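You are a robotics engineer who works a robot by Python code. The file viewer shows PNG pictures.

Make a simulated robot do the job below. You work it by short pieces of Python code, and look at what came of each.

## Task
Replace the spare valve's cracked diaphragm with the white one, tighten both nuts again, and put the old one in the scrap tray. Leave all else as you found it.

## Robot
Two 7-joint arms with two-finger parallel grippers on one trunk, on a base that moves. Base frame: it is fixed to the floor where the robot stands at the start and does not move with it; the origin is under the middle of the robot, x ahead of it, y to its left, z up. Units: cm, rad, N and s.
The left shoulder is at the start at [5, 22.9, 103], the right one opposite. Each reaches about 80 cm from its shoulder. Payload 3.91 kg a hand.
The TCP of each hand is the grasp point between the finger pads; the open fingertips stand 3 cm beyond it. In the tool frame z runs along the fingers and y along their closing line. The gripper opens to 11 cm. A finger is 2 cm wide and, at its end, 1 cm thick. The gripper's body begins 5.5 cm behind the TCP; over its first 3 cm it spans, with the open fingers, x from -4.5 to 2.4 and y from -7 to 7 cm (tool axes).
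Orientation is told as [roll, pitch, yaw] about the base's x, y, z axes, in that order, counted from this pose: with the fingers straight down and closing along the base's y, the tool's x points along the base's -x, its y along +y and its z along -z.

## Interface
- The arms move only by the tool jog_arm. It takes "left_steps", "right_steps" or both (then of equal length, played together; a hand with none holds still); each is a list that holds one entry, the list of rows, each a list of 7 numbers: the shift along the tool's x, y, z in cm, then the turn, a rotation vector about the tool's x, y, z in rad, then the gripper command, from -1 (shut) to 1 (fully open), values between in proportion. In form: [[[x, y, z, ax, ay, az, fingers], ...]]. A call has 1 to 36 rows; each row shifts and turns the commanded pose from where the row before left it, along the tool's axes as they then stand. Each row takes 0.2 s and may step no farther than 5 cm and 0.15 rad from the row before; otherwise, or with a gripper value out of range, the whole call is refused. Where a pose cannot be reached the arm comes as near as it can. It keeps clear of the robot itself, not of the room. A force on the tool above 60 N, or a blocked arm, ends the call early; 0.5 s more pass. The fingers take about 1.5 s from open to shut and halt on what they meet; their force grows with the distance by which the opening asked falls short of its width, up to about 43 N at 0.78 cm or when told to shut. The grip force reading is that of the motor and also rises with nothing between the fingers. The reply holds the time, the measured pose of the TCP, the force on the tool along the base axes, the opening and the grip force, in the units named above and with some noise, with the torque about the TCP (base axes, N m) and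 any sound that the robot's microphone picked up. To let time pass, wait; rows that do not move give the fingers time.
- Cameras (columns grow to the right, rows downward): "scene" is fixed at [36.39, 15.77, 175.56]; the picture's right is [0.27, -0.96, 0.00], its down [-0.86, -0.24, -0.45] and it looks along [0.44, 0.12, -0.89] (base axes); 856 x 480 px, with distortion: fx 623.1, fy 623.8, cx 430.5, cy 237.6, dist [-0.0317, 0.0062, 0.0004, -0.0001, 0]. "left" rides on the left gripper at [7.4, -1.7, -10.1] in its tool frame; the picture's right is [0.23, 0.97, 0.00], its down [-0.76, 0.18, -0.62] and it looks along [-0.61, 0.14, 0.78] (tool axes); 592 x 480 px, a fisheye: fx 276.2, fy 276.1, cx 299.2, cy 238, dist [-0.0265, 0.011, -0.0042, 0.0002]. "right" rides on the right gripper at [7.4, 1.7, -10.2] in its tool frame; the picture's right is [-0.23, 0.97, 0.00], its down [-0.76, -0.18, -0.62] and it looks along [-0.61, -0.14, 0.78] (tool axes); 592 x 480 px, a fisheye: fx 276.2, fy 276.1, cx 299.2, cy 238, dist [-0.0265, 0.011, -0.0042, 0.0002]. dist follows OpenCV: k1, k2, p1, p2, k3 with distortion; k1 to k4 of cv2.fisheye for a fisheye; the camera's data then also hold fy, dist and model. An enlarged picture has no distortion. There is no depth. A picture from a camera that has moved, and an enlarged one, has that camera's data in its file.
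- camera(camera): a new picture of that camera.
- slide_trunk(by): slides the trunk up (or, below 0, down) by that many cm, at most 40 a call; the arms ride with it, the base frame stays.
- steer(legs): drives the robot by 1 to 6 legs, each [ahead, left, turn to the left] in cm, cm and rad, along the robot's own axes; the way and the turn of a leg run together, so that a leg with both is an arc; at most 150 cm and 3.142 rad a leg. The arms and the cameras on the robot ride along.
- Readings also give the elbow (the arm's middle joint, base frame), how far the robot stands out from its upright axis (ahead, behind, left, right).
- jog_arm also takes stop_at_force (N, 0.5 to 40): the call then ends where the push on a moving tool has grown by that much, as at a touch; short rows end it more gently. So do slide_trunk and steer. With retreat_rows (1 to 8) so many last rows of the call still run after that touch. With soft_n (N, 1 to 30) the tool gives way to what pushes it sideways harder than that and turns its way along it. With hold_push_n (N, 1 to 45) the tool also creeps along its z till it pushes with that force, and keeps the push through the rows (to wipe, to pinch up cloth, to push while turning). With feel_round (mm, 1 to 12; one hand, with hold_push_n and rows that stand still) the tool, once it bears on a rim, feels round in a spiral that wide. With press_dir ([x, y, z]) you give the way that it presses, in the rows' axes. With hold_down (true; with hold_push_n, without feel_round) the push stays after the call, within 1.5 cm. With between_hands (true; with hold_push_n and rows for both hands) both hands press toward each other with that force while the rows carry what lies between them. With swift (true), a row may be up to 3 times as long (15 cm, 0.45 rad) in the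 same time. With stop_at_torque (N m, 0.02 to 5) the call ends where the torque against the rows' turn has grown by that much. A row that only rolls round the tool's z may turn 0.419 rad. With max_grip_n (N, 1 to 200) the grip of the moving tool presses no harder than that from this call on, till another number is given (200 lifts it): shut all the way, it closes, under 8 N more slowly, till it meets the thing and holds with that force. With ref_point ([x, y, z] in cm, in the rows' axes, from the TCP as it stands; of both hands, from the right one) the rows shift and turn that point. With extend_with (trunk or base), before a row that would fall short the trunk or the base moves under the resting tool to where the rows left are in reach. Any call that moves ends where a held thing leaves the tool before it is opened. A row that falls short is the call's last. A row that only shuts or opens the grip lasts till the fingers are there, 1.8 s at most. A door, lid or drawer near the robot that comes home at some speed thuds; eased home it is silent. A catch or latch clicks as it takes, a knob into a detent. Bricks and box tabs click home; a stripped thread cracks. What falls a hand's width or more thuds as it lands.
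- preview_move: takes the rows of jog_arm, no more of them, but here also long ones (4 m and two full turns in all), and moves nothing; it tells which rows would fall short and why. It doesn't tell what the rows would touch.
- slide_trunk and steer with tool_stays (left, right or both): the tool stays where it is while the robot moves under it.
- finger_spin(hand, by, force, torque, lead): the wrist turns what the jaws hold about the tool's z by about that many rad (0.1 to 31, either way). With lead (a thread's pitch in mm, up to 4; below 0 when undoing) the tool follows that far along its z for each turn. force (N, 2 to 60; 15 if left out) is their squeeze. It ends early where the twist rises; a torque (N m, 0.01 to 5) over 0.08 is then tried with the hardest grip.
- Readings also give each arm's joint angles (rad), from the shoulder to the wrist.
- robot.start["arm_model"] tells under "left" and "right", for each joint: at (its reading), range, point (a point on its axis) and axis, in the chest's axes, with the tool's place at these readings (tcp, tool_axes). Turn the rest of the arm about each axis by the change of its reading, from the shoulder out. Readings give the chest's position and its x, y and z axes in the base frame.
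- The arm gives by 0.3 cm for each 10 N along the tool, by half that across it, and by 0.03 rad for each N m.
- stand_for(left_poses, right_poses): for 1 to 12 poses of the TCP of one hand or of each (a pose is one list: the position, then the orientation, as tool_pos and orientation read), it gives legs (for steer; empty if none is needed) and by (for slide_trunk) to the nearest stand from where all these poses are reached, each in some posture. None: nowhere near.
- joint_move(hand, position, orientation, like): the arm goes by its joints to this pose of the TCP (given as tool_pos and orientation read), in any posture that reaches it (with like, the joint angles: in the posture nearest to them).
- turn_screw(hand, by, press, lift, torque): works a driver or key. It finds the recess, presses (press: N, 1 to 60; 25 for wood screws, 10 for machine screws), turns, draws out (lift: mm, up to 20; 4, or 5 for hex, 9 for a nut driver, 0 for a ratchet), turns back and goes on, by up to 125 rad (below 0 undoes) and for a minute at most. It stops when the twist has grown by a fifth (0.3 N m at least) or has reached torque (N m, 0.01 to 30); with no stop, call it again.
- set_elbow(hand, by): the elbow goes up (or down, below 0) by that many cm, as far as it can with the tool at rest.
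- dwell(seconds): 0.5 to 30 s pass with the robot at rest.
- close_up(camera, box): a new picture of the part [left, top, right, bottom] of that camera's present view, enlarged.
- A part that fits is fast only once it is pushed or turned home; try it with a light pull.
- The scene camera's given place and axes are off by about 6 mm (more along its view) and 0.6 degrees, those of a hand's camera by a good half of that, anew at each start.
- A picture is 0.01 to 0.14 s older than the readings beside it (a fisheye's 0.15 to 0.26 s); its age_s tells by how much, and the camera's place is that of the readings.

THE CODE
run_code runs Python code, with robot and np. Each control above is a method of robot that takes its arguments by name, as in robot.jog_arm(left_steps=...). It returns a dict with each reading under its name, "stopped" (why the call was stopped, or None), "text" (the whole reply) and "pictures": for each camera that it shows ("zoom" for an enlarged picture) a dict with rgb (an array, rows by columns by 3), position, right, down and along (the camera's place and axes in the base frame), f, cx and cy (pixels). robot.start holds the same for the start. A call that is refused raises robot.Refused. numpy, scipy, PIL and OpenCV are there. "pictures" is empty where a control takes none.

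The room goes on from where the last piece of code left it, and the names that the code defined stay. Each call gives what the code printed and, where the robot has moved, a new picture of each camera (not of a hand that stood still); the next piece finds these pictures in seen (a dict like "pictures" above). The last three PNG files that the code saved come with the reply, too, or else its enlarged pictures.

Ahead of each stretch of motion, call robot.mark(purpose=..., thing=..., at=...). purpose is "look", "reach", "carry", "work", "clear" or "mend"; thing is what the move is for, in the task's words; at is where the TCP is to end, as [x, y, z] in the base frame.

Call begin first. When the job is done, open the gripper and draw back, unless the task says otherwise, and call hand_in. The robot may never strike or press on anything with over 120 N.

Request:
begin()

```text
The code runs in /workdir/runs/start0.
t: 0.0
left_tool_pos: [46.75, 33.53, 101.46]
left_orientation: [-0.001, 0.0, 0.001]
left_force: [0.2, 0.0, 0.3]
left_torque: [0.03, 0.02, -0.01]
left_grip_width: 11.01
left_grip_force: 0.0
left_joint angles: [1.78, 0.976, -1.306, 1.548, -1.452, 2.011, -2.525]
left_elbow: [23.39, 47.73, 107.62]
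right_tool_pos: [41.6, -2.7, 109.35]
right_orientation: [0.001, -0.002, -0.001]
right_force: [-0.8, -0.7, -0.5]
right_torque: [0.0, 0.01, 0.0]
right_grip_width: 11.01
right_grip_force: 0.1
right_joint angles: [1.951, 0.239, -1.248, 1.426, -1.232, 2.011, -1.819]
right_elbow: [32.97, -28.6, 114.93]
trunk travel left (down, up): [-25.0, 25.3]
robot x, y, heading: [-0.07, 0.04, -0.007]
stands out: [51.5, 29.5, 54.1, 35.2]
chest position: [-0.06, 0.05, 102.93]
chest axes: [[1.0, 0.0, 0.0], [0.0, 1.0, 0.0], [0.0, 0.0, 1.0]]
at 0 s; pictures: scene, right, left
```

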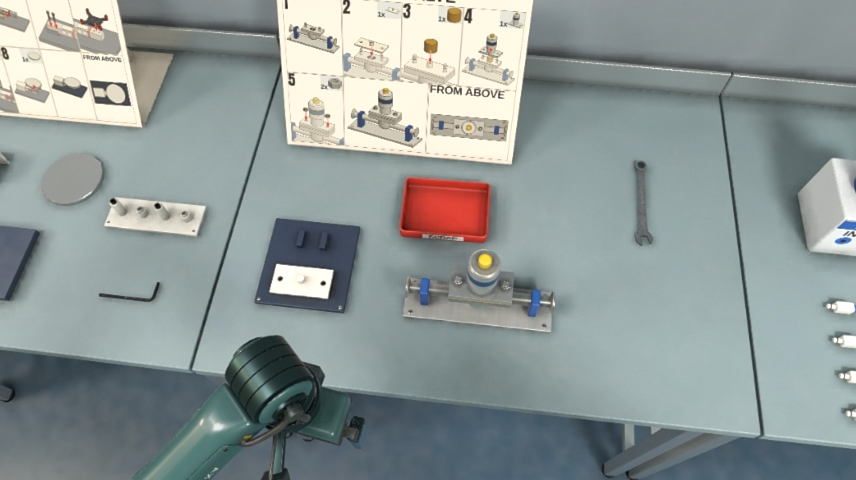

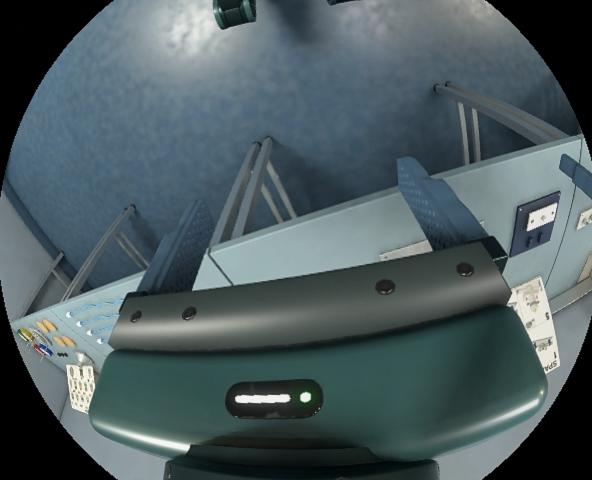

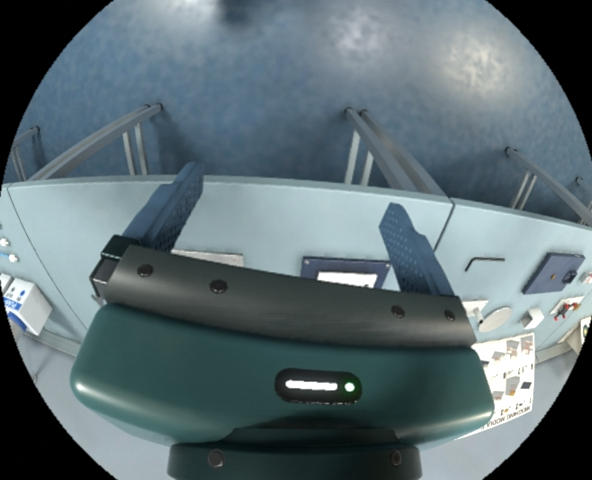

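```python
from PIL import Image
import cv2
def save(p,name,scale=1):
    im=Image.fromarray(p['rgb'] if isinstance(p,dict) else p)
    if scale!=1: im=im.resize((int(im.width*scale),int(im.height*scale)),Image.LANCZOS)
    im.save(name)
print(robot.start.keys())
z1=robot.close_up(camera='scene',box=[270,0,540,170])['pictures']['zoom']
z2=robot.close_up(camera='scene',box=[395,230,565,340])['pictures']['zoom']
z3=robot.close_up(camera='scene',box=[240,205,380,320])['pictures']['zoom']
for z in (z1,z2,z3): print({k:(v if k!='rgb' else v.shape) for k,v in z.items()})
print({k:(v if k!='rgb' else v.shape) for k,v in robot.start['pictures']['scene'].items()})
print(robot.start['arm_model'])
```

```text
dict_keys(['stopped', 'text', 't', 'left_tool_pos', 'left_orientation', 'left_force', 'left_torque', 'left_grip_width', 'left_grip_force', 'left_joint angles', 'left_elbow', 'right_tool_pos', 'right_orientation', 'right_force', 'right_torque', 'right_grip_width', 'right_grip_force', 'right_joint angles', 'right_elbow', 'trunk travel left (down, up)', 'robot x, y, heading', 'stands out', 'chest position', 'chest axes', 'pictures', 'arm_model'])
{'position': array([ 36.39,  15.77, 175.56]), 'right': array([ 0.2666, -0.9638,  0.    ]), 'down': array([-0.8591, -0.2376, -0.4533]), 'along': array([ 0.4369,  0.1208, -0.8914]), 'f': 1741.0, 'cx': 499.8, 'cy': 667.8, 'age_s': 0.084, 'rgb': (479, 856, 3)}
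{'position': array([ 36.39,  15.77, 175.56]), 'right': array([ 0.2666, -0.9638,  0.    ]), 'down': array([-0.8591, -0.2376, -0.4533]), 'along': array([ 0.4369,  0.1208, -0.8914]), 'f': 2711.7, 'cx': 211.8, 'cy': 32.9, 'age_s': 0.084, 'rgb': (479, 856, 3)}
{'position': array([ 36.39,  15.77, 175.56]), 'right': array([ 0.2666, -0.9638,  0.    ]), 'down': array([-0.8591, -0.2376, -0.4533]), 'along': array([ 0.4369,  0.1208, -0.8914]), 'f': 2589.6, 'cx': 929.9, 'cy': 135.9, 'age_s': 0.084, 'rgb': (479, 856, 3)}
{'position': array([ 36.39,  15.77, 175.56]), 'right': array([ 0.2666, -0.9638,  0.    ]), 'down': array([-0.8591, -0.2376, -0.4533]), 'along': array([ 0.4369,  0.1208, -0.8914]), 'f': 623.1, 'cx': 430.5, 'cy': 237.6, 'fy': 623.8, 'dist': array([-0.0317,  0.0062,  0.0004, -0.0001,  0.    ]), 'model': 'radial', 'age_s': 0.084, 'rgb': (480, 856, 3)}
{'left': {'at': [1.78006, 0.97564, -1.30533, 1.54758, -1.45229, 2.00992, -2.52602], 'range': [[-1.15192, 2.96706], [-0.40143, 2.56563], [-2.56563, 2.56563], [0.03491, 2.51327], [-2.86234, 2.86234], [-2.00713, 2.00713], [-3.00197, 3.00197]], 'point': [[5.0, 16.46, 0.0], [5.0, 22.9, 0.0], [10.1, 30.6, 1.08], [23.45, 47.49, 4.46], [31.62, 44.16, 8.75], [46.71, 33.52, 17.43], [46.71, 33.52, 11.93]], 'axis': [[0.0, -1.0, 0.0], [-0.2077, 0.0, 0.9782], [-0.5484, -0.8281, -0.1165], [0.413, -0.1471, -0.8988], [-0.7397, 0.5215, -0.4252], [0.5764, 0.8172, -0.0004], [0.0002, 0.0004, 1.0]], 'slides': [False, False, False, False, False, False, False], 'tcp': [46.7, 33.52, -1.57], 'tool_axes': [[-1.0, -0.0012, 0.0002], [-0.0012, 1.0, -0.0004], [-0.0002, -0.0004, -1.0]]}, 'right': {'at': [1.95058, 0.23963, -1.24826, 1.42541, -1.2322, 2.00992, -1.81811], 'range': [[-1.15192, 2.96706], [-0.40143, 2.56563], [-2.56563, 2.56563], [0.03491, 2.51327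], [-2.86234, 2.86234], [-2.00713, 2.00713], [-3.00197, 3.00197]], 'point': [[5.0, -16.46, 0.0], [5.0, -22.9, 0.0], [13.39, -25.11, 3.35], [33.15, -28.41, 11.92], [37.03, -20.73, 16.61], [41.55, -2.83, 25.3], [41.55, -2.83, 19.8]], 'axis': [[0.0, -1.0, 0.0], [0.3708, 0.0, -0.9287], [0.9022, -0.2373, 0.3602], [-0.4215, -0.3079, 0.8529], [0.2212, 0.8772, 0.426], [-0.9695, 0.2451, -0.0012], [0.0014, 0.0006, -1.0]], 'slides': [False, False, False, False, False, False, False], 'tcp': [41.57, -2.82, 6.31], 'tool_axes': [[-1.0, 0.0002, -0.0014], [0.0002, 1.0, 0.0006], [0.0014, 0.0006, -1.0]]}}
at 0 s; pictures: 002_zoom.png, 003_zoom.png, 004_zoom.png
```

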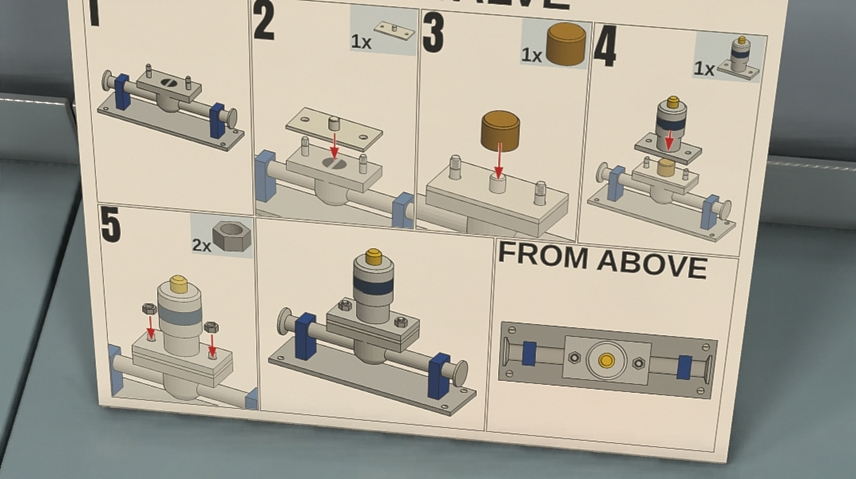

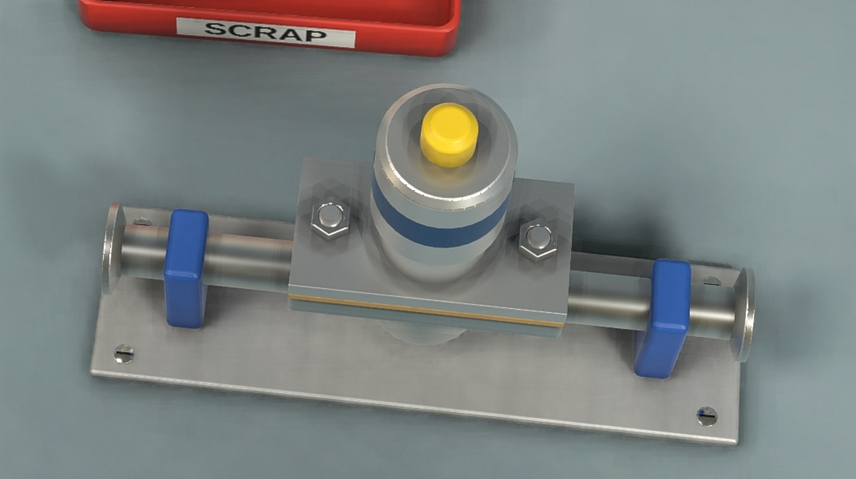

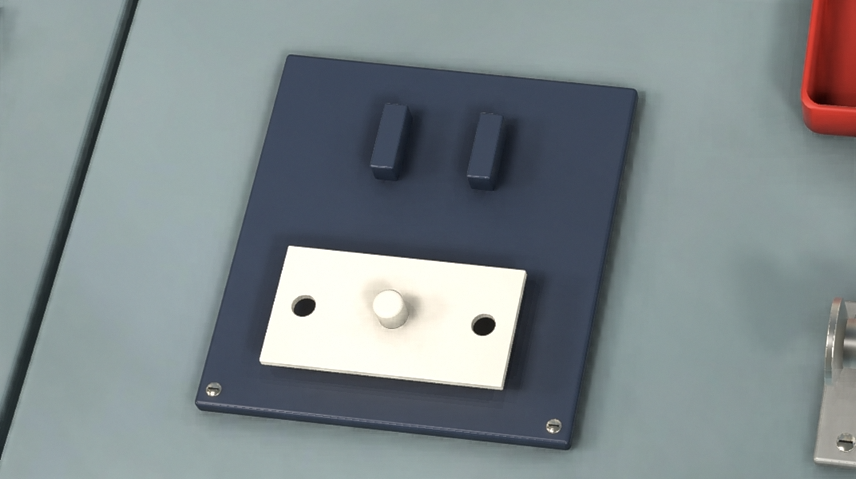

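```python
z4=robot.close_up(camera='scene',box=[590,150,700,255])['pictures']['zoom']
z5=robot.close_up(camera='scene',box=[440,245,525,312])['pictures']['zoom']
z6=robot.close_up(camera='scene',box=[385,165,510,255])['pictures']['zoom']
for z in (z4,z5,z6): print({k:(v if k!='rgb' else v.shape) for k,v in z.items()})
```

```text
{'position': array([ 36.39,  15.77, 175.56]), 'right': array([ 0.2666, -0.9638,  0.    ]), 'down': array([-0.8591, -0.2376, -0.4533]), 'along': array([ 0.4369,  0.1208, -0.8914]), 'f': 2826.0, 'cx': -549.7, 'cy': 399.8, 'age_s': 0.084, 'rgb': (479, 856, 3)}
{'position': array([ 36.39,  15.77, 175.56]), 'right': array([ 0.2666, -0.9638,  0.    ]), 'down': array([-0.8591, -0.2376, -0.4533]), 'along': array([ 0.4369,  0.1208, -0.8914]), 'f': 4456.2, 'cx': 55.7, 'cy': -53.1, 'age_s': 0.084, 'rgb': (479, 856, 3)}
{'position': array([ 36.39,  15.77, 175.56]), 'right': array([ 0.2666, -0.9638,  0.    ]), 'down': array([-0.8591, -0.2376, -0.4533]), 'along': array([ 0.4369,  0.1208, -0.8914]), 'f': 3317.7, 'cx': 337.3, 'cy': 386.5, 'age_s': 0.084, 'rgb': (479, 856, 3)}
at 0 s; pictures: 005_zoom.png, 006_zoom.png, 007_zoom.png
```

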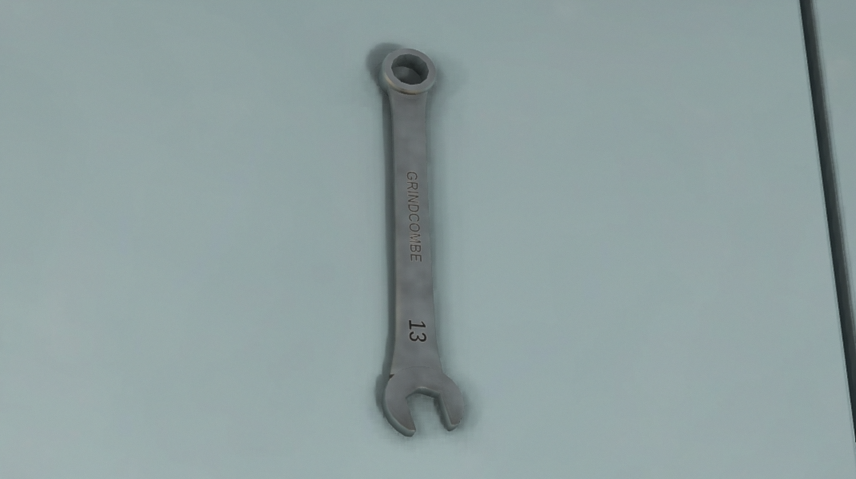

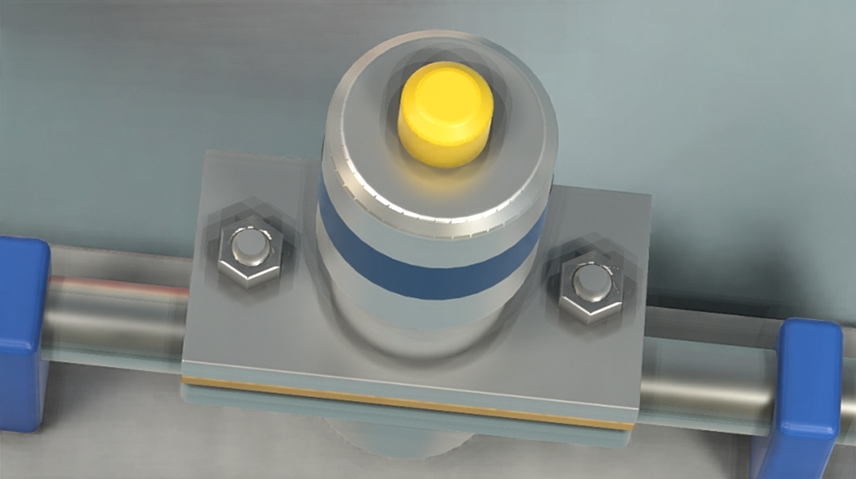

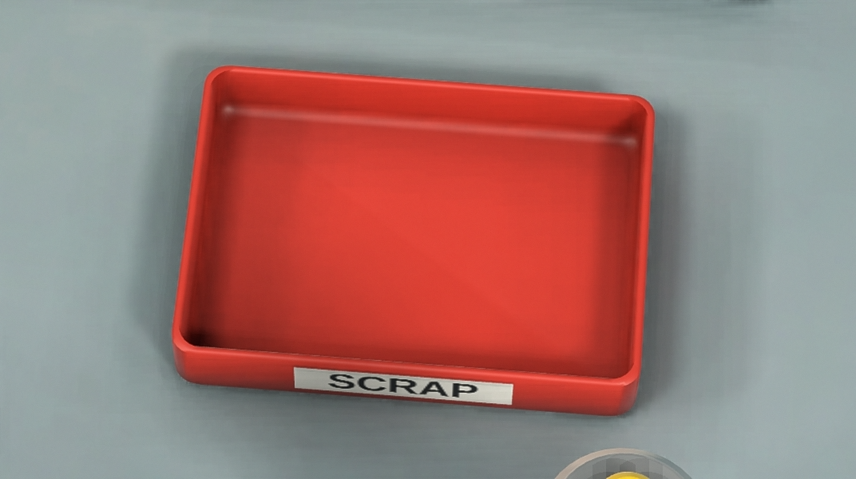

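```python
z7=robot.close_up(camera='scene',box=[280,0,410,80])['pictures']['zoom']
z8=robot.close_up(camera='scene',box=[400,0,530,90])['pictures']['zoom']
z9=robot.close_up(camera='scene',box=[280,70,430,160])['pictures']['zoom']
```

```text
at 0 s; pictures: 008_zoom.png, 009_zoom.png, 010_zoom.png
```

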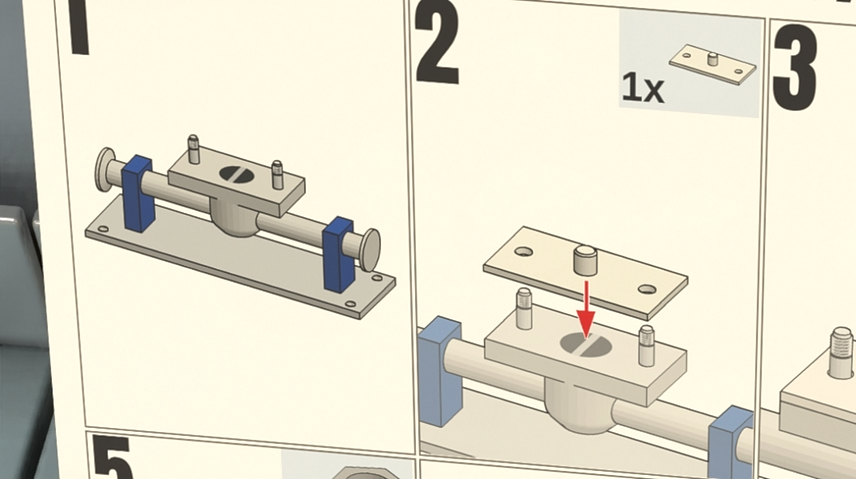

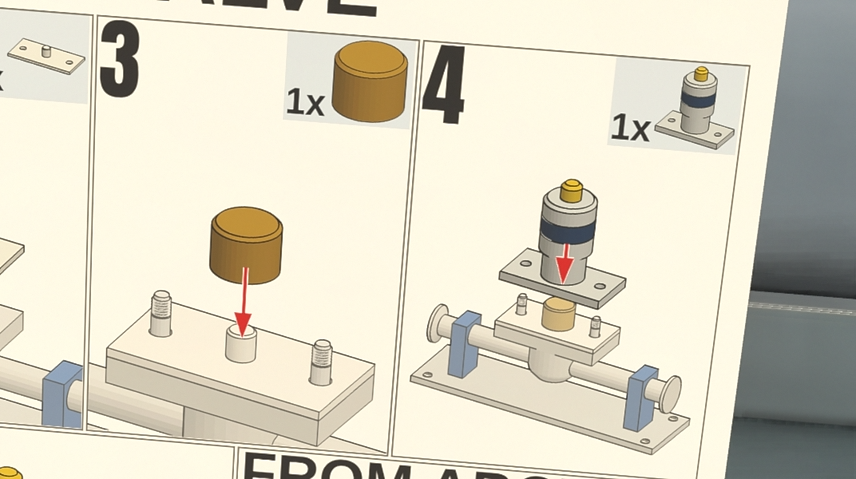

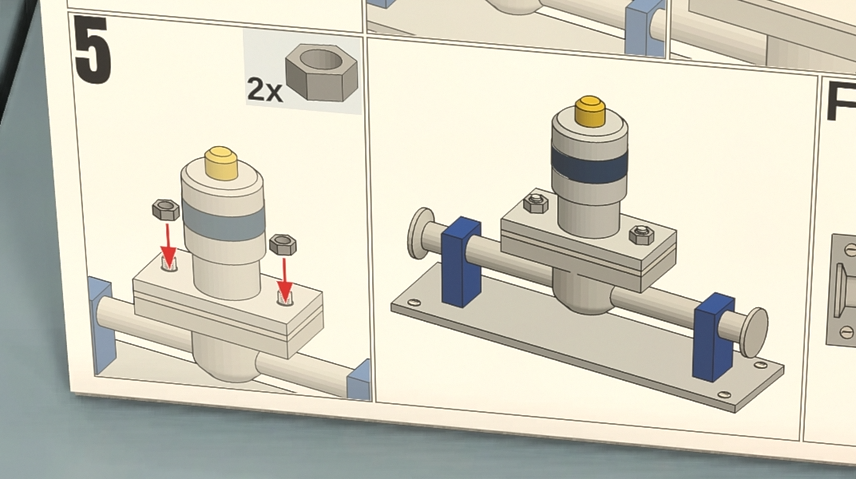

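```python
from scipy.spatial.transform import Rotation as Rot
from scipy.optimize import least_squares
def ray(p,u,v):
    f=p['f']; fy=p.get('fy',f)
    K=np.array([[f,0,p['cx']],[0,fy,p['cy']],[0,0,1.]])
    m=p.get('model')
    pt=np.array([[[u,v]]],float)
    if m is None: x,y=(u-p['cx'])/f,(v-p['cy'])/fy
    elif m=='radial': x,y=cv2.undistortPoints(pt,K,np.array(p['dist'],float))[0,0]
    else:
        xd,yd=(u-p['cx'])/f,(v-p['cy'])/fy
        rd=np.hypot(xd,yd); k=p['dist']; th=rd
        for _ in range(20): th=rd/(1+k[0]*th**2+k[1]*th**4+k[2]*th**6+k[3]*th**8)
        d=np.sin(th)*(xd*np.array(p['right'])+yd*np.array(p['down']))/max(rd,1e-9)+np.cos(th)*np.array(p['along'])
        return np.array(p['position'],float),d/np.linalg.norm(d)
    d=x*np.array(p['right'])+y*np.array(p['down'])+np.array(p['along'])
    return np.array(p['position'],float),d/np.linalg.norm(d)
def proj(p,P):
    d=np.array(P,float)-p['position']
    x,y,z=d@p['right'],d@p['down'],d@p['along']
    f=p['f']; fy=p.get('fy',f); m=p.get('model')
    if m is None: return np.array([p['cx']+f*x/z,p['cy']+fy*y/z])
    if m=='radial':
        a,b=x/z,y/z; r2=a*a+b*b; k=p['dist']; s=1+k[0]*r2+k[1]*r2*r2+k[4]*r2**3
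        return np.array([p['cx']+f*(a*s+2*k[2]*a*b+k[3]*(r2+2*a*a)),p['cy']+fy*(b*s+k[2]*(r2+2*b*b)+2*k[3]*a*b)])
    r=np.hypot(x,y); th=np.arctan2(r,z); k=p['dist']
    td=th*(1+k[0]*th**2+k[1]*th**4+k[2]*th**6+k[3]*th**8)
    return np.array([p['cx']+f*td*x/r,p['cy']+fy*td*y/r])
def onz(p,u,v,z):
    o,d=ray(p,u,v); return o+d*(z-o[2])/d[2]
def tri(*obs):
    A=np.zeros((3,3)); b=np.zeros(3); R=[]
    for p,u,v in obs:
        o,d=ray(p,u,v); M=np.eye(3)-np.outer(d,d); A+=M; b+=M@o; R.append((o,M))
    P=np.linalg.solve(A,b)
    return P.round(2),[round(float(np.linalg.norm(M@(P-o))),2) for o,M in R]
np.set_printoptions(precision=3,suppress=True)
S0=robot.start['pictures']
zl=robot.close_up(camera='left',box=[290,235,410,305])['pictures']['zoom']
zr=robot.close_up(camera='right',box=[490,180,590,265])['pictures']['zoom']
zl2=robot.close_up(camera='left',box=[160,230,260,290])['pictures']['zoom']
for z in (zl,zr,zl2,S0['left']): print({k:(v if k!='rgb' else v.shape) for k,v in z.items()})
```

```text
{'position': array([ 39.4 ,  31.74, 111.48]), 'right': array([-0.23 ,  0.973, -0.002]), 'down': array([0.761, 0.18 , 0.623]), 'along': array([ 0.607,  0.142, -0.782]), 'f': 1259.7, 'cx': 42.4, 'cy': 137.0, 'age_s': 0.23, 'rgb': (592, 592, 3)}
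{'position': array([ 34.09,  -1.12, 119.48]), 'right': array([0.227, 0.974, 0.   ]), 'down': array([ 0.761, -0.178,  0.623]), 'along': array([ 0.607, -0.141, -0.782]), 'f': 547.9, 'cx': -460.6, 'cy': 353.1, 'age_s': 0.254, 'rgb': (592, 592, 3)}
{'position': array([ 39.4 ,  31.74, 111.48]), 'right': array([-0.23 ,  0.973, -0.002]), 'down': array([0.761, 0.18 , 0.623]), 'along': array([ 0.607,  0.142, -0.782]), 'f': 1407.2, 'cx': 793.0, 'cy': 170.1, 'age_s': 0.23, 'rgb': (592, 592, 3)}
{'position': array([ 39.4 ,  31.74, 111.48]), 'right': array([-0.23 ,  0.973, -0.002]), 'down': array([0.761, 0.18 , 0.623]), 'along': array([ 0.607,  0.142, -0.782]), 'f': 276.2, 'cx': 299.2, 'cy': 238.0, 'fy': 276.1, 'dist': array([-0.026,  0.011, -0.004,  0.   ]), 'model': 'fisheye', 'age_s': 0.23, 'rgb': (480, 592, 3)}
at 0 s; pictures: 011_zoom.png, 012_zoom.png, 013_zoom.png
```

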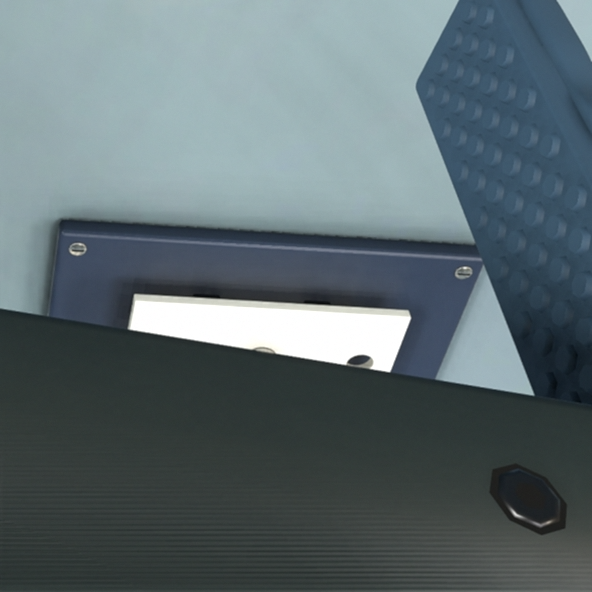

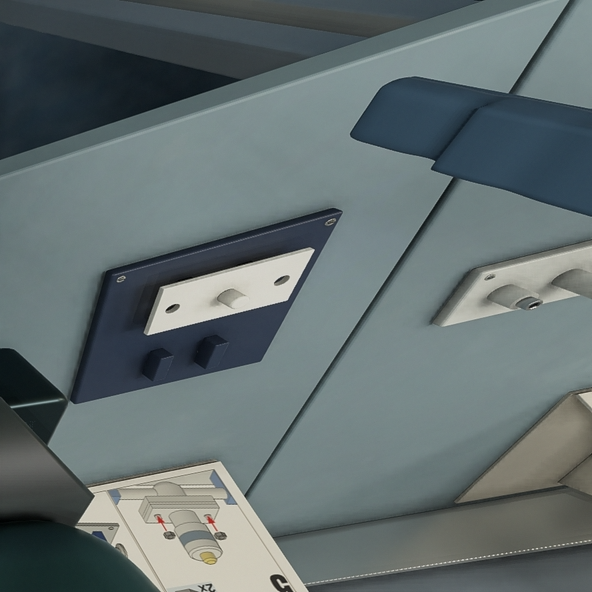

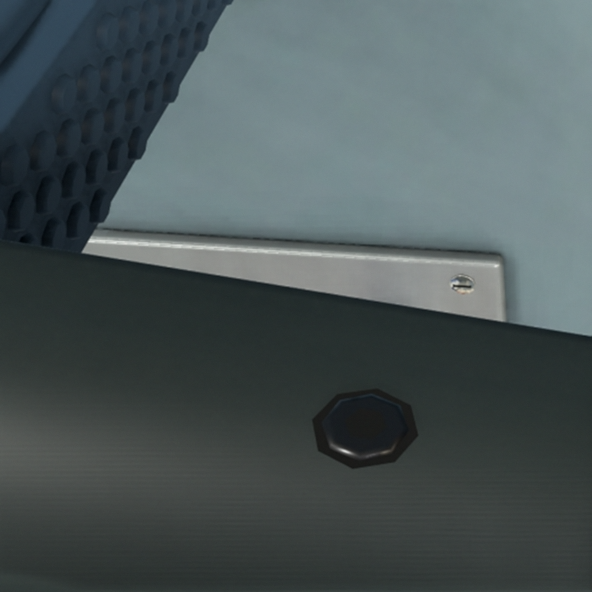

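```python
print('dark plate screw L',tri((z3,213,389),(zl,463,272),(zr,331,222)))
print('dark plate screw R',tri((z3,553,426),(zl,77,249),(zr,121,278)))
print(' hands only L',tri((zl,463,272),(zr,331,222)),'R',tri((zl,77,249),(zr,121,278)))
print('white corner nearL',tri((z3,260,361),(zl,411,315),(zr,314,250)))
print('white corner nearR',tri((z3,502,386),(zl,132,300),(zr,160,288)))
print('white hole L',tri((z3,303,306),(zl,360,362),(zr,281,281)))
print('white hole R',tri((z3,483,325),(zr,172,308)))
print('white knob top',tri((z3,387,303),(zr,241,302)))
print('valve plate screw nearL',tri((z2,123,353),(zl2,462,284)))
```

```text
dark plate screw L (array([64.6 , 52.06, 81.75]), [0.33, 0.22, 0.12])
dark plate screw R (array([66.68, 39.19, 81.53]), [0.16, 0.21, 0.14])
 hands only L (array([64.63, 51.84, 81.84]), [0.06, 0.06]) R (array([67.06, 39.4 , 81.22]), [0.1, 0.1])
white corner nearL (array([65.71, 50.28, 83.14]), [0.28, 0.12, 0.16])
white corner nearR (array([67.3 , 41.22, 82.81]), [0.18, 0.18, 0.16])
white hole L (array([68.3 , 49.57, 83.07]), [0.27, 0.1, 0.17])
white hole R (array([69.4 , 42.74, 82.91]), [0.14, 0.14])
white knob top (array([68.87, 46.27, 84.05]), [0.13, 0.13])
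valve plate screw nearL (array([69.15, 28.47, 81.17]), [0.3, 0.3])
at 0 s; pictures: none, as the robot has not moved
```

```python
zp=81.2
sc=[onz(z2,*q,zp) for q in [(123,353),(707,416),(712,280),(143,220)]]
for s in sc: print(s)
C=np.mean(sc,0); ax=(sc[0]-sc[1]); ax/=np.linalg.norm(ax); nrm=np.array([ax[1],-ax[0],0])
print(C,ax,nrm,np.degrees(np.arctan2(nrm[1],nrm[0])))
def onplane(p,u,v,P0,n):
    o,d=ray(p,u,v); return o+d*((P0-o)@n)/(d@n)
for n,q in dict(studL=(249,243),studR=(592,280),nutL=(250,250),nutR=(591,287),yellowtop=(446,95),bontop=(441,125)).items():
    P=onplane(z5,*q,C,nrm); print(n,P,(P-C)@ax)
for z in (86,86.5,87,87.5,88):
    pts=[onz(z5,*q,z) for q in [(183,361),(639,408),(651,194),(205,150)]]
    c=np.mean(pts,0); print(z,c,(c-C)@nrm,(c-C)@ax,np.linalg.norm(pts[0]-pts[1]),np.linalg.norm(pts[1]-pts[2]))
print('spanner',[onz(z4,*q,81.2) for q in [(409,68),(410,100),(417,350),(424,410),(414,434),(449,428)]])
print('tray',[onz(z6,*q,83.3) for q in [(175,345),(637,385),(655,98),(210,66)]])
print('tray',[onz(z6,*q,80.7) for q in [(185,380),(628,414)]])
print('blocks',[onz(z3,*q,82.9) for q in [(372,166),(394,168),(408,104),(386,102),(468,175),(491,177),(503,114),(480,112)]])
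print('white',[onz(z3,*q,83) for q in [(260,361),(502,386),(527,270),(289,246)]])
print('dark',[onz(z3,*q,81.6) for q in [(197,403),(570,440),(637,90),(288,55)]])
```

```text
[69.021 28.184 81.2  ]
[72.36   7.003 81.2  ]
[77.646  7.815 81.2  ]
[74.317 28.948 81.2  ]
[73.336 17.987 81.2  ] [-0.156  0.988  0.   ] [0.988 0.156 0.   ] 8.959774202962567
studL [72.759 21.643 89.927] 3.7010510476309957
studR [73.875 14.57  89.872] -3.4592405510782336
nutL [72.765 21.609 89.564] 3.6659557482813963
nutR [73.878 14.552 89.499] -3.4783472026423956
yellowtop [73.301 18.206 98.055] 0.22104043118413605
bontop [73.303 18.196 96.679] 0.21089564854081885
86 [74.636 18.154 86.   ] 1.3105367944021664 -0.03835683610397426 9.812554198808899 5.032560504806198
86.5 [74.423 18.14  86.5  ] 1.0975461974304292 -0.01824789131987417 9.757772185640025 5.004464476976765
87 [74.209 18.127 87.   ] 0.884555600458692 0.0018610534642259206 9.702990172471154 4.9763684491473335
87.5 [73.996 18.114 87.5  ] 0.6715650034869554 0.02196999824832952 9.648208159302277 4.948272421317916
88 [73.782 18.1   88.   ] 0.45857440651521814 0.04207894303242961 9.593426146133401 4.9201763934884974
spanner [array([107.112,  -4.299,  81.2  ]), array([105.604,  -4.516,  81.2  ]), array([94.415, -6.095, 81.2  ]), array([91.932, -6.645, 81.2  ]), array([90.827, -6.402, 81.2  ]), array([91.425, -7.63 , 81.2  ])]
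tray [array([81.66 , 33.574, 83.3  ]), array([84.153, 19.274, 83.3  ]), array([94.556, 21.094, 83.3  ]), array([91.865, 35.442, 83.3  ])]
tray [array([81.806, 33.401, 80.7  ]), array([84.409, 19.413, 80.7  ])]
blocks [array([74.571, 49.425, 82.9  ]), array([74.722, 48.547, 82.9  ]), array([77.578, 49.031, 82.9  ]), array([77.427, 49.92 , 82.9  ]), array([75.216, 45.595, 82.9  ]), array([75.376, 44.682, 82.9  ]), array([78.172, 45.178, 82.9  ]), array([78.01 , 46.103, 82.9  ])]
white [array([65.552, 50.522, 83.   ]), array([67.06 , 41.218, 83.   ]), array([71.895, 41.918, 83.   ]), array([70.377, 51.265, 83.   ])]
dark [array([63.716, 52.733, 81.6  ]), array([66.127, 38.334, 81.6  ]), array([81.274, 40.662, 81.6  ]), array([78.982, 55.092, 81.6  ])]
at 0 s; pictures: none, as the robot has not moved
```

```python
import time
fa=robot.close_up(camera='left',box=[85,150,245,310])['pictures']['zoom']
fb=robot.close_up(camera='left',box=[350,190,490,330])['pictures']['zoom']
fc=robot.close_up(camera='scene',box=[220,325,400,480])['pictures']['zoom']
print('edge',onz(S0['scene'],192,369,80.7),onz(S0['scene'],761,435,80.7))
print('holes',np.linalg.norm(onz(z3,303,306,83)-onz(z3,483,325,83)))
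print('sign',onz(S0['scene'],288,145,80.7),onz(S0['scene'],513,165,80.7))
```

```text
edge [51.027 58.182 80.7  ] [ 64.316 -27.457  80.7  ]
holes 7.091535196808981
sign [94.375 59.186 80.7  ] [101.133  18.115  80.7  ]
at 0 s; pictures: 014_zoom.png, 015_zoom.png, 016_zoom.png
```

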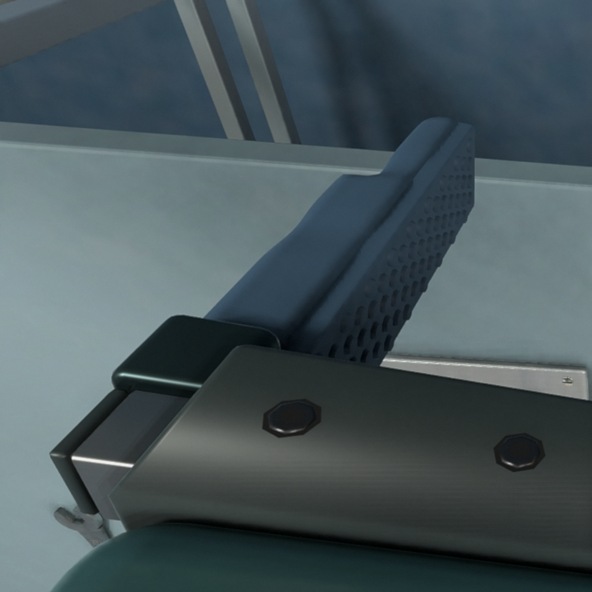

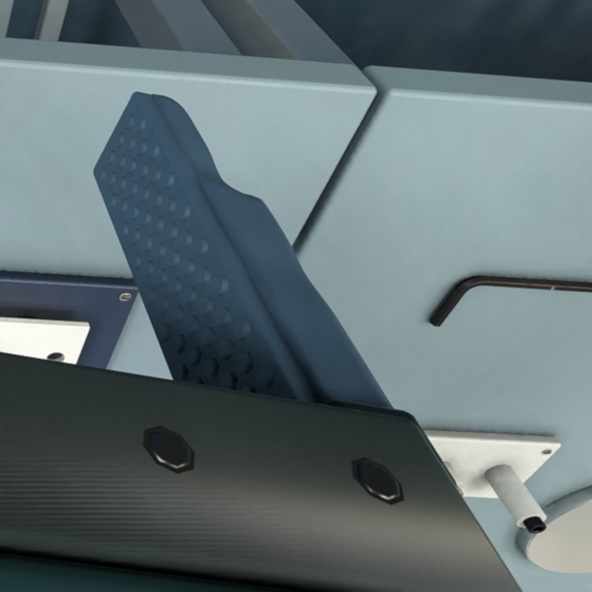

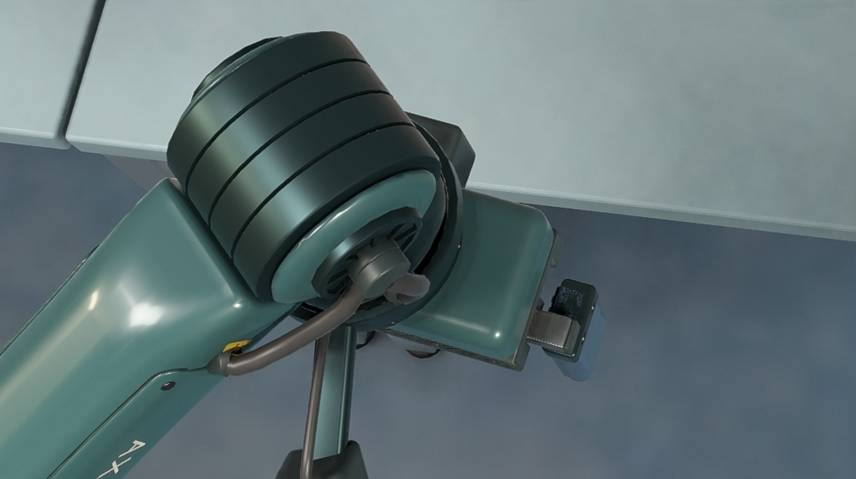

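```python
R0=np.diag([-1.,1,-1])
def Rof(o): return Rot.from_euler('xyz',o).as_matrix()@R0
def oof(R): return Rot.from_matrix(R@R0.T).as_euler('xyz')
st=robot.start
Rl=Rof(st['left_orientation']); pl=np.array(st['left_tool_pos'])
def totool(P,R=Rl,p=pl): return R.T@(P-p)
for nm,pic,y,pts in [('+y',fb,5.5,[(134,93),(94,173),(176,381),(290,398),(200,220)]),('-y',fa,-5.5,[(474,125),(473,207),(381,366),(314,354),(400,230)])]:
    for q in pts:
        print(nm,q,totool(onplane(pic,*q,pl+Rl@[0,y,0],Rl[:,1])))
for nm,pic,pts in [('+y',fb,[(150,94),(175,102),(200,135),(220,180),(262,198),(300,265),(330,310),(390,405)]),('-y',fa,[(450,118),(425,120),(400,145),(382,174),(343,175),(295,235),(250,265),(205,315)])]:
    for q in pts:
        print(nm,'side',q,totool(onplane(pic,*q,pl+Rl@[1.0,0,0],Rl[:,0])))
```

```text
+y (134, 93) [0.501 5.5   3.884]
+y (94, 173) [-1.387  5.5    3.824]
+y (176, 381) [-1.376  5.5   -1.554]
+y (290, 398) [ 0.47   5.5   -3.317]
+y (200, 220) [0.503 5.5   0.095]
-y (474, 125) [ 0.877 -5.5    3.222]
-y (473, 207) [-0.984 -5.5    3.177]
-y (381, 366) [-1.06  -5.5   -1.845]
-y (314, 354) [ 0.747 -5.5   -3.583]
-y (400, 230) [ 0.816 -5.5   -0.734]
+y side (150, 94) [1.    5.303 2.965]
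+y side (175, 102) [1.    5.752 2.864]
+y side (200, 135) [1.    5.873 1.857]
+y side (220, 180) [1.    5.744 0.556]
+y side (262, 198) [1.    6.349 0.278]
+y side (300, 265) [ 1.     6.276 -1.265]
+y side (330, 310) [ 1.     6.308 -2.132]
+y side (390, 405) [ 1.     6.316 -3.683]
-y side (450, 118) [ 1.    -5.908  3.048]
-y side (425, 120) [ 1.    -6.276  2.74 ]
-y side (400, 145) [ 1.    -6.319  1.58 ]
-y side (382, 174) [ 1.    -6.214  0.489]
-y side (343, 175) [ 1.    -6.715  0.22 ]
-y side (295, 235) [ 1.    -6.603 -1.597]
-y side (250, 265) [ 1.    -6.778 -2.421]
-y side (205, 315) [ 1.    -6.741 -3.484]
at 0 s; pictures: none, as the robot has not moved
```

```python
za=robot.close_up(camera='scene',box=[625,153,657,180])['pictures']['zoom']
zb=robot.close_up(camera='scene',box=[627,222,661,252])['pictures']['zoom']
for z in (za,zb): print({k:(v if k!='rgb' else v.shape) for k,v in z.items()})
def crop(p,box,name,s=4):
    im=Image.fromarray(p['rgb']).crop(box); im=im.resize((im.width*s,im.height*s),Image.BICUBIC); im.save(name)
```

```text
{'position': array([ 36.39,  15.77, 175.56]), 'right': array([ 0.267, -0.964,  0.   ]), 'down': array([-0.859, -0.238, -0.453]), 'along': array([ 0.437,  0.121, -0.891]), 'f': 9661.1, 'cx': -2849.8, 'cy': 1345.9, 'age_s': 0.084, 'rgb': (479, 856, 3)}
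{'position': array([ 36.39,  15.77, 175.56]), 'right': array([ 0.267, -0.964,  0.   ]), 'down': array([-0.859, -0.238, -0.453]), 'along': array([ 0.437,  0.121, -0.891]), 'f': 9661.1, 'cx': -2895.2, 'cy': 249.0, 'age_s': 0.084, 'rgb': (479, 856, 3)}
at 0 s; pictures: 017_zoom.png, 018_zoom.png
```

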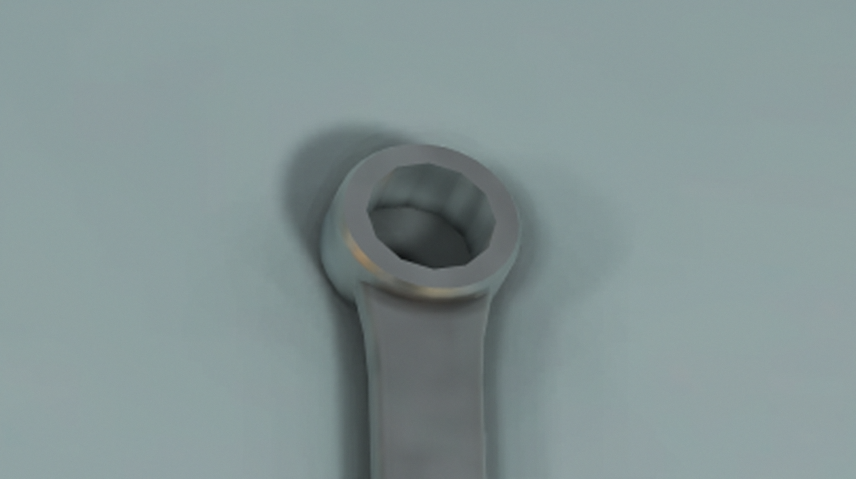

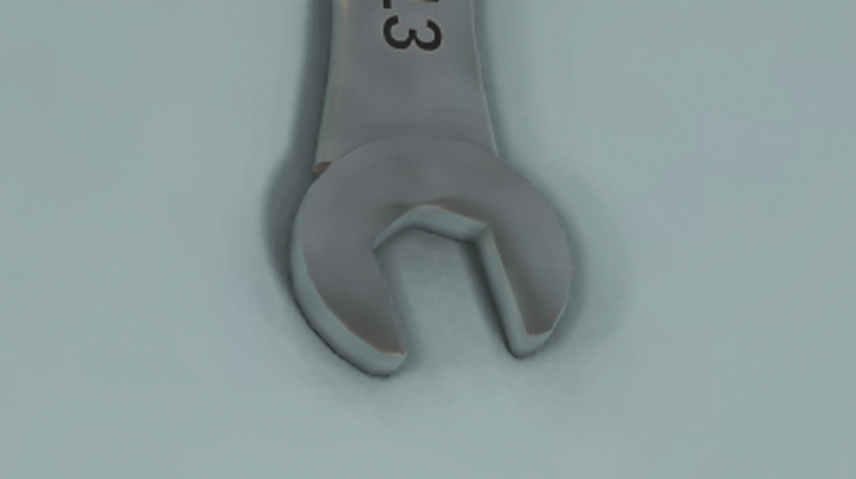

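```python
J=[onz(zb,*q,81.2) for q in [(422,205),(373,249),(489,225),(405,354),(528,335)]]
for j in J: print(j)
d1=J[3]-J[1]; d2=J[4]-J[2]
print('jaw dirs',np.degrees(np.arctan2(d1[1],d1[0])),np.degrees(np.arctan2(d2[1],d2[0])),'len',np.linalg.norm(d1),np.linalg.norm(d2),'gap',np.linalg.norm(J[1]-J[2]),np.linalg.norm(J[3]-J[4]))
jd=(d1+d2)/np.linalg.norm(d1+d2); jc=(J[1]+J[2])/2+jd*0.385; print('jaw centre',jc)
print('head radii',[round(np.linalg.norm(onz(zb,*q,81.2)-jc),2) for q in [(302,240),(330,310),(385,352),(550,325),(572,265),(550,200),(420,137)]])
ring=onz(za,433,215,81.55); print('ring',ring,np.linalg.norm((ring-jc)[:2]),np.degrees(np.arctan2(*(ring-jc)[1::-1])))
print('shank',[onz(z4,*q,81.15) for q in [(393,150),(428,150),(396,280),(432,280)]])
print('wheel',onz(S0['right'],235,26,6),onz(S0['right'],215,15,6),onz(S0['right'],257,15,6),onz(S0['right'],343,3,6))
nl=robot.close_up(camera='scene',box=[447,271,469,291])['pictures']['zoom']
nr=robot.close_up(camera='scene',box=[495,276,517,296])['pictures']['zoom']
a=np.radians
Lp=[[72.7,22.2,92.1,0,0,a(69)],[72.7,22.2,92.1,0,0,a(129)],[68.7,46.2,86,0,0,a(9)],[88,27.3,84.5,0,0,a(9)],[73.3,18.1,91,0,0,a(9)]]
Rp=[[100.3,-5.3,83.7,0,0,a(9)],[74,14,92.1,0,0,a(-111)],[74,14,92.1,0,0,a(-51)],[81,23,92.1,0,0,a(9)],[73.3,18.1,99,0,0,a(9)]]
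print(robot.stand_for(left_poses=Lp,right_poses=Rp))
```

```text
[92.873 -6.41  81.2  ]
[92.185 -5.956 81.2  ]
[92.821 -7.147 81.2  ]
[90.989 -6.444 81.2  ]
[91.579 -7.71  81.2  ]
jaw dirs -157.79335364651106 -155.6267599145395 len 1.2925271963137128 1.3642130780429353 gap 1.3506095980037172 1.3967064609408477
jaw centre [92.15  -6.704 81.2  ]
head radii [np.float64(1.51), np.float64(1.39), np.float64(1.28), np.float64(1.28), np.float64(1.44), np.float64(1.57), np.float64(1.62)]
ring [106.819  -4.29   81.55 ] 14.8665783618156 9.345940019056943
shank [array([103.125,  -4.159,  81.15 ]), array([103.491,  -5.482,  81.15 ]), array([97.282, -4.976, 81.15 ]), array([97.65 , -6.305, 81.15 ])]
wheel [ 15.344 -21.978   6.   ] [  7.627 -28.259   6.   ] [ 13.521 -12.663   6.   ] [15.657 20.169  6.   ]
{'stopped': None, 'text': 'legs: [[45.0, 7.5, 0.0], [0.0, 0.0, 0.262]]\nby: 0.0', 'legs': [[45.0, 7.5, 0.0], [0.0, 0.0, 0.262]], 'by': 0.0, 'pictures': {}}
at 0 s; pictures: scene, 019_zoom.png, 020_zoom.png
```

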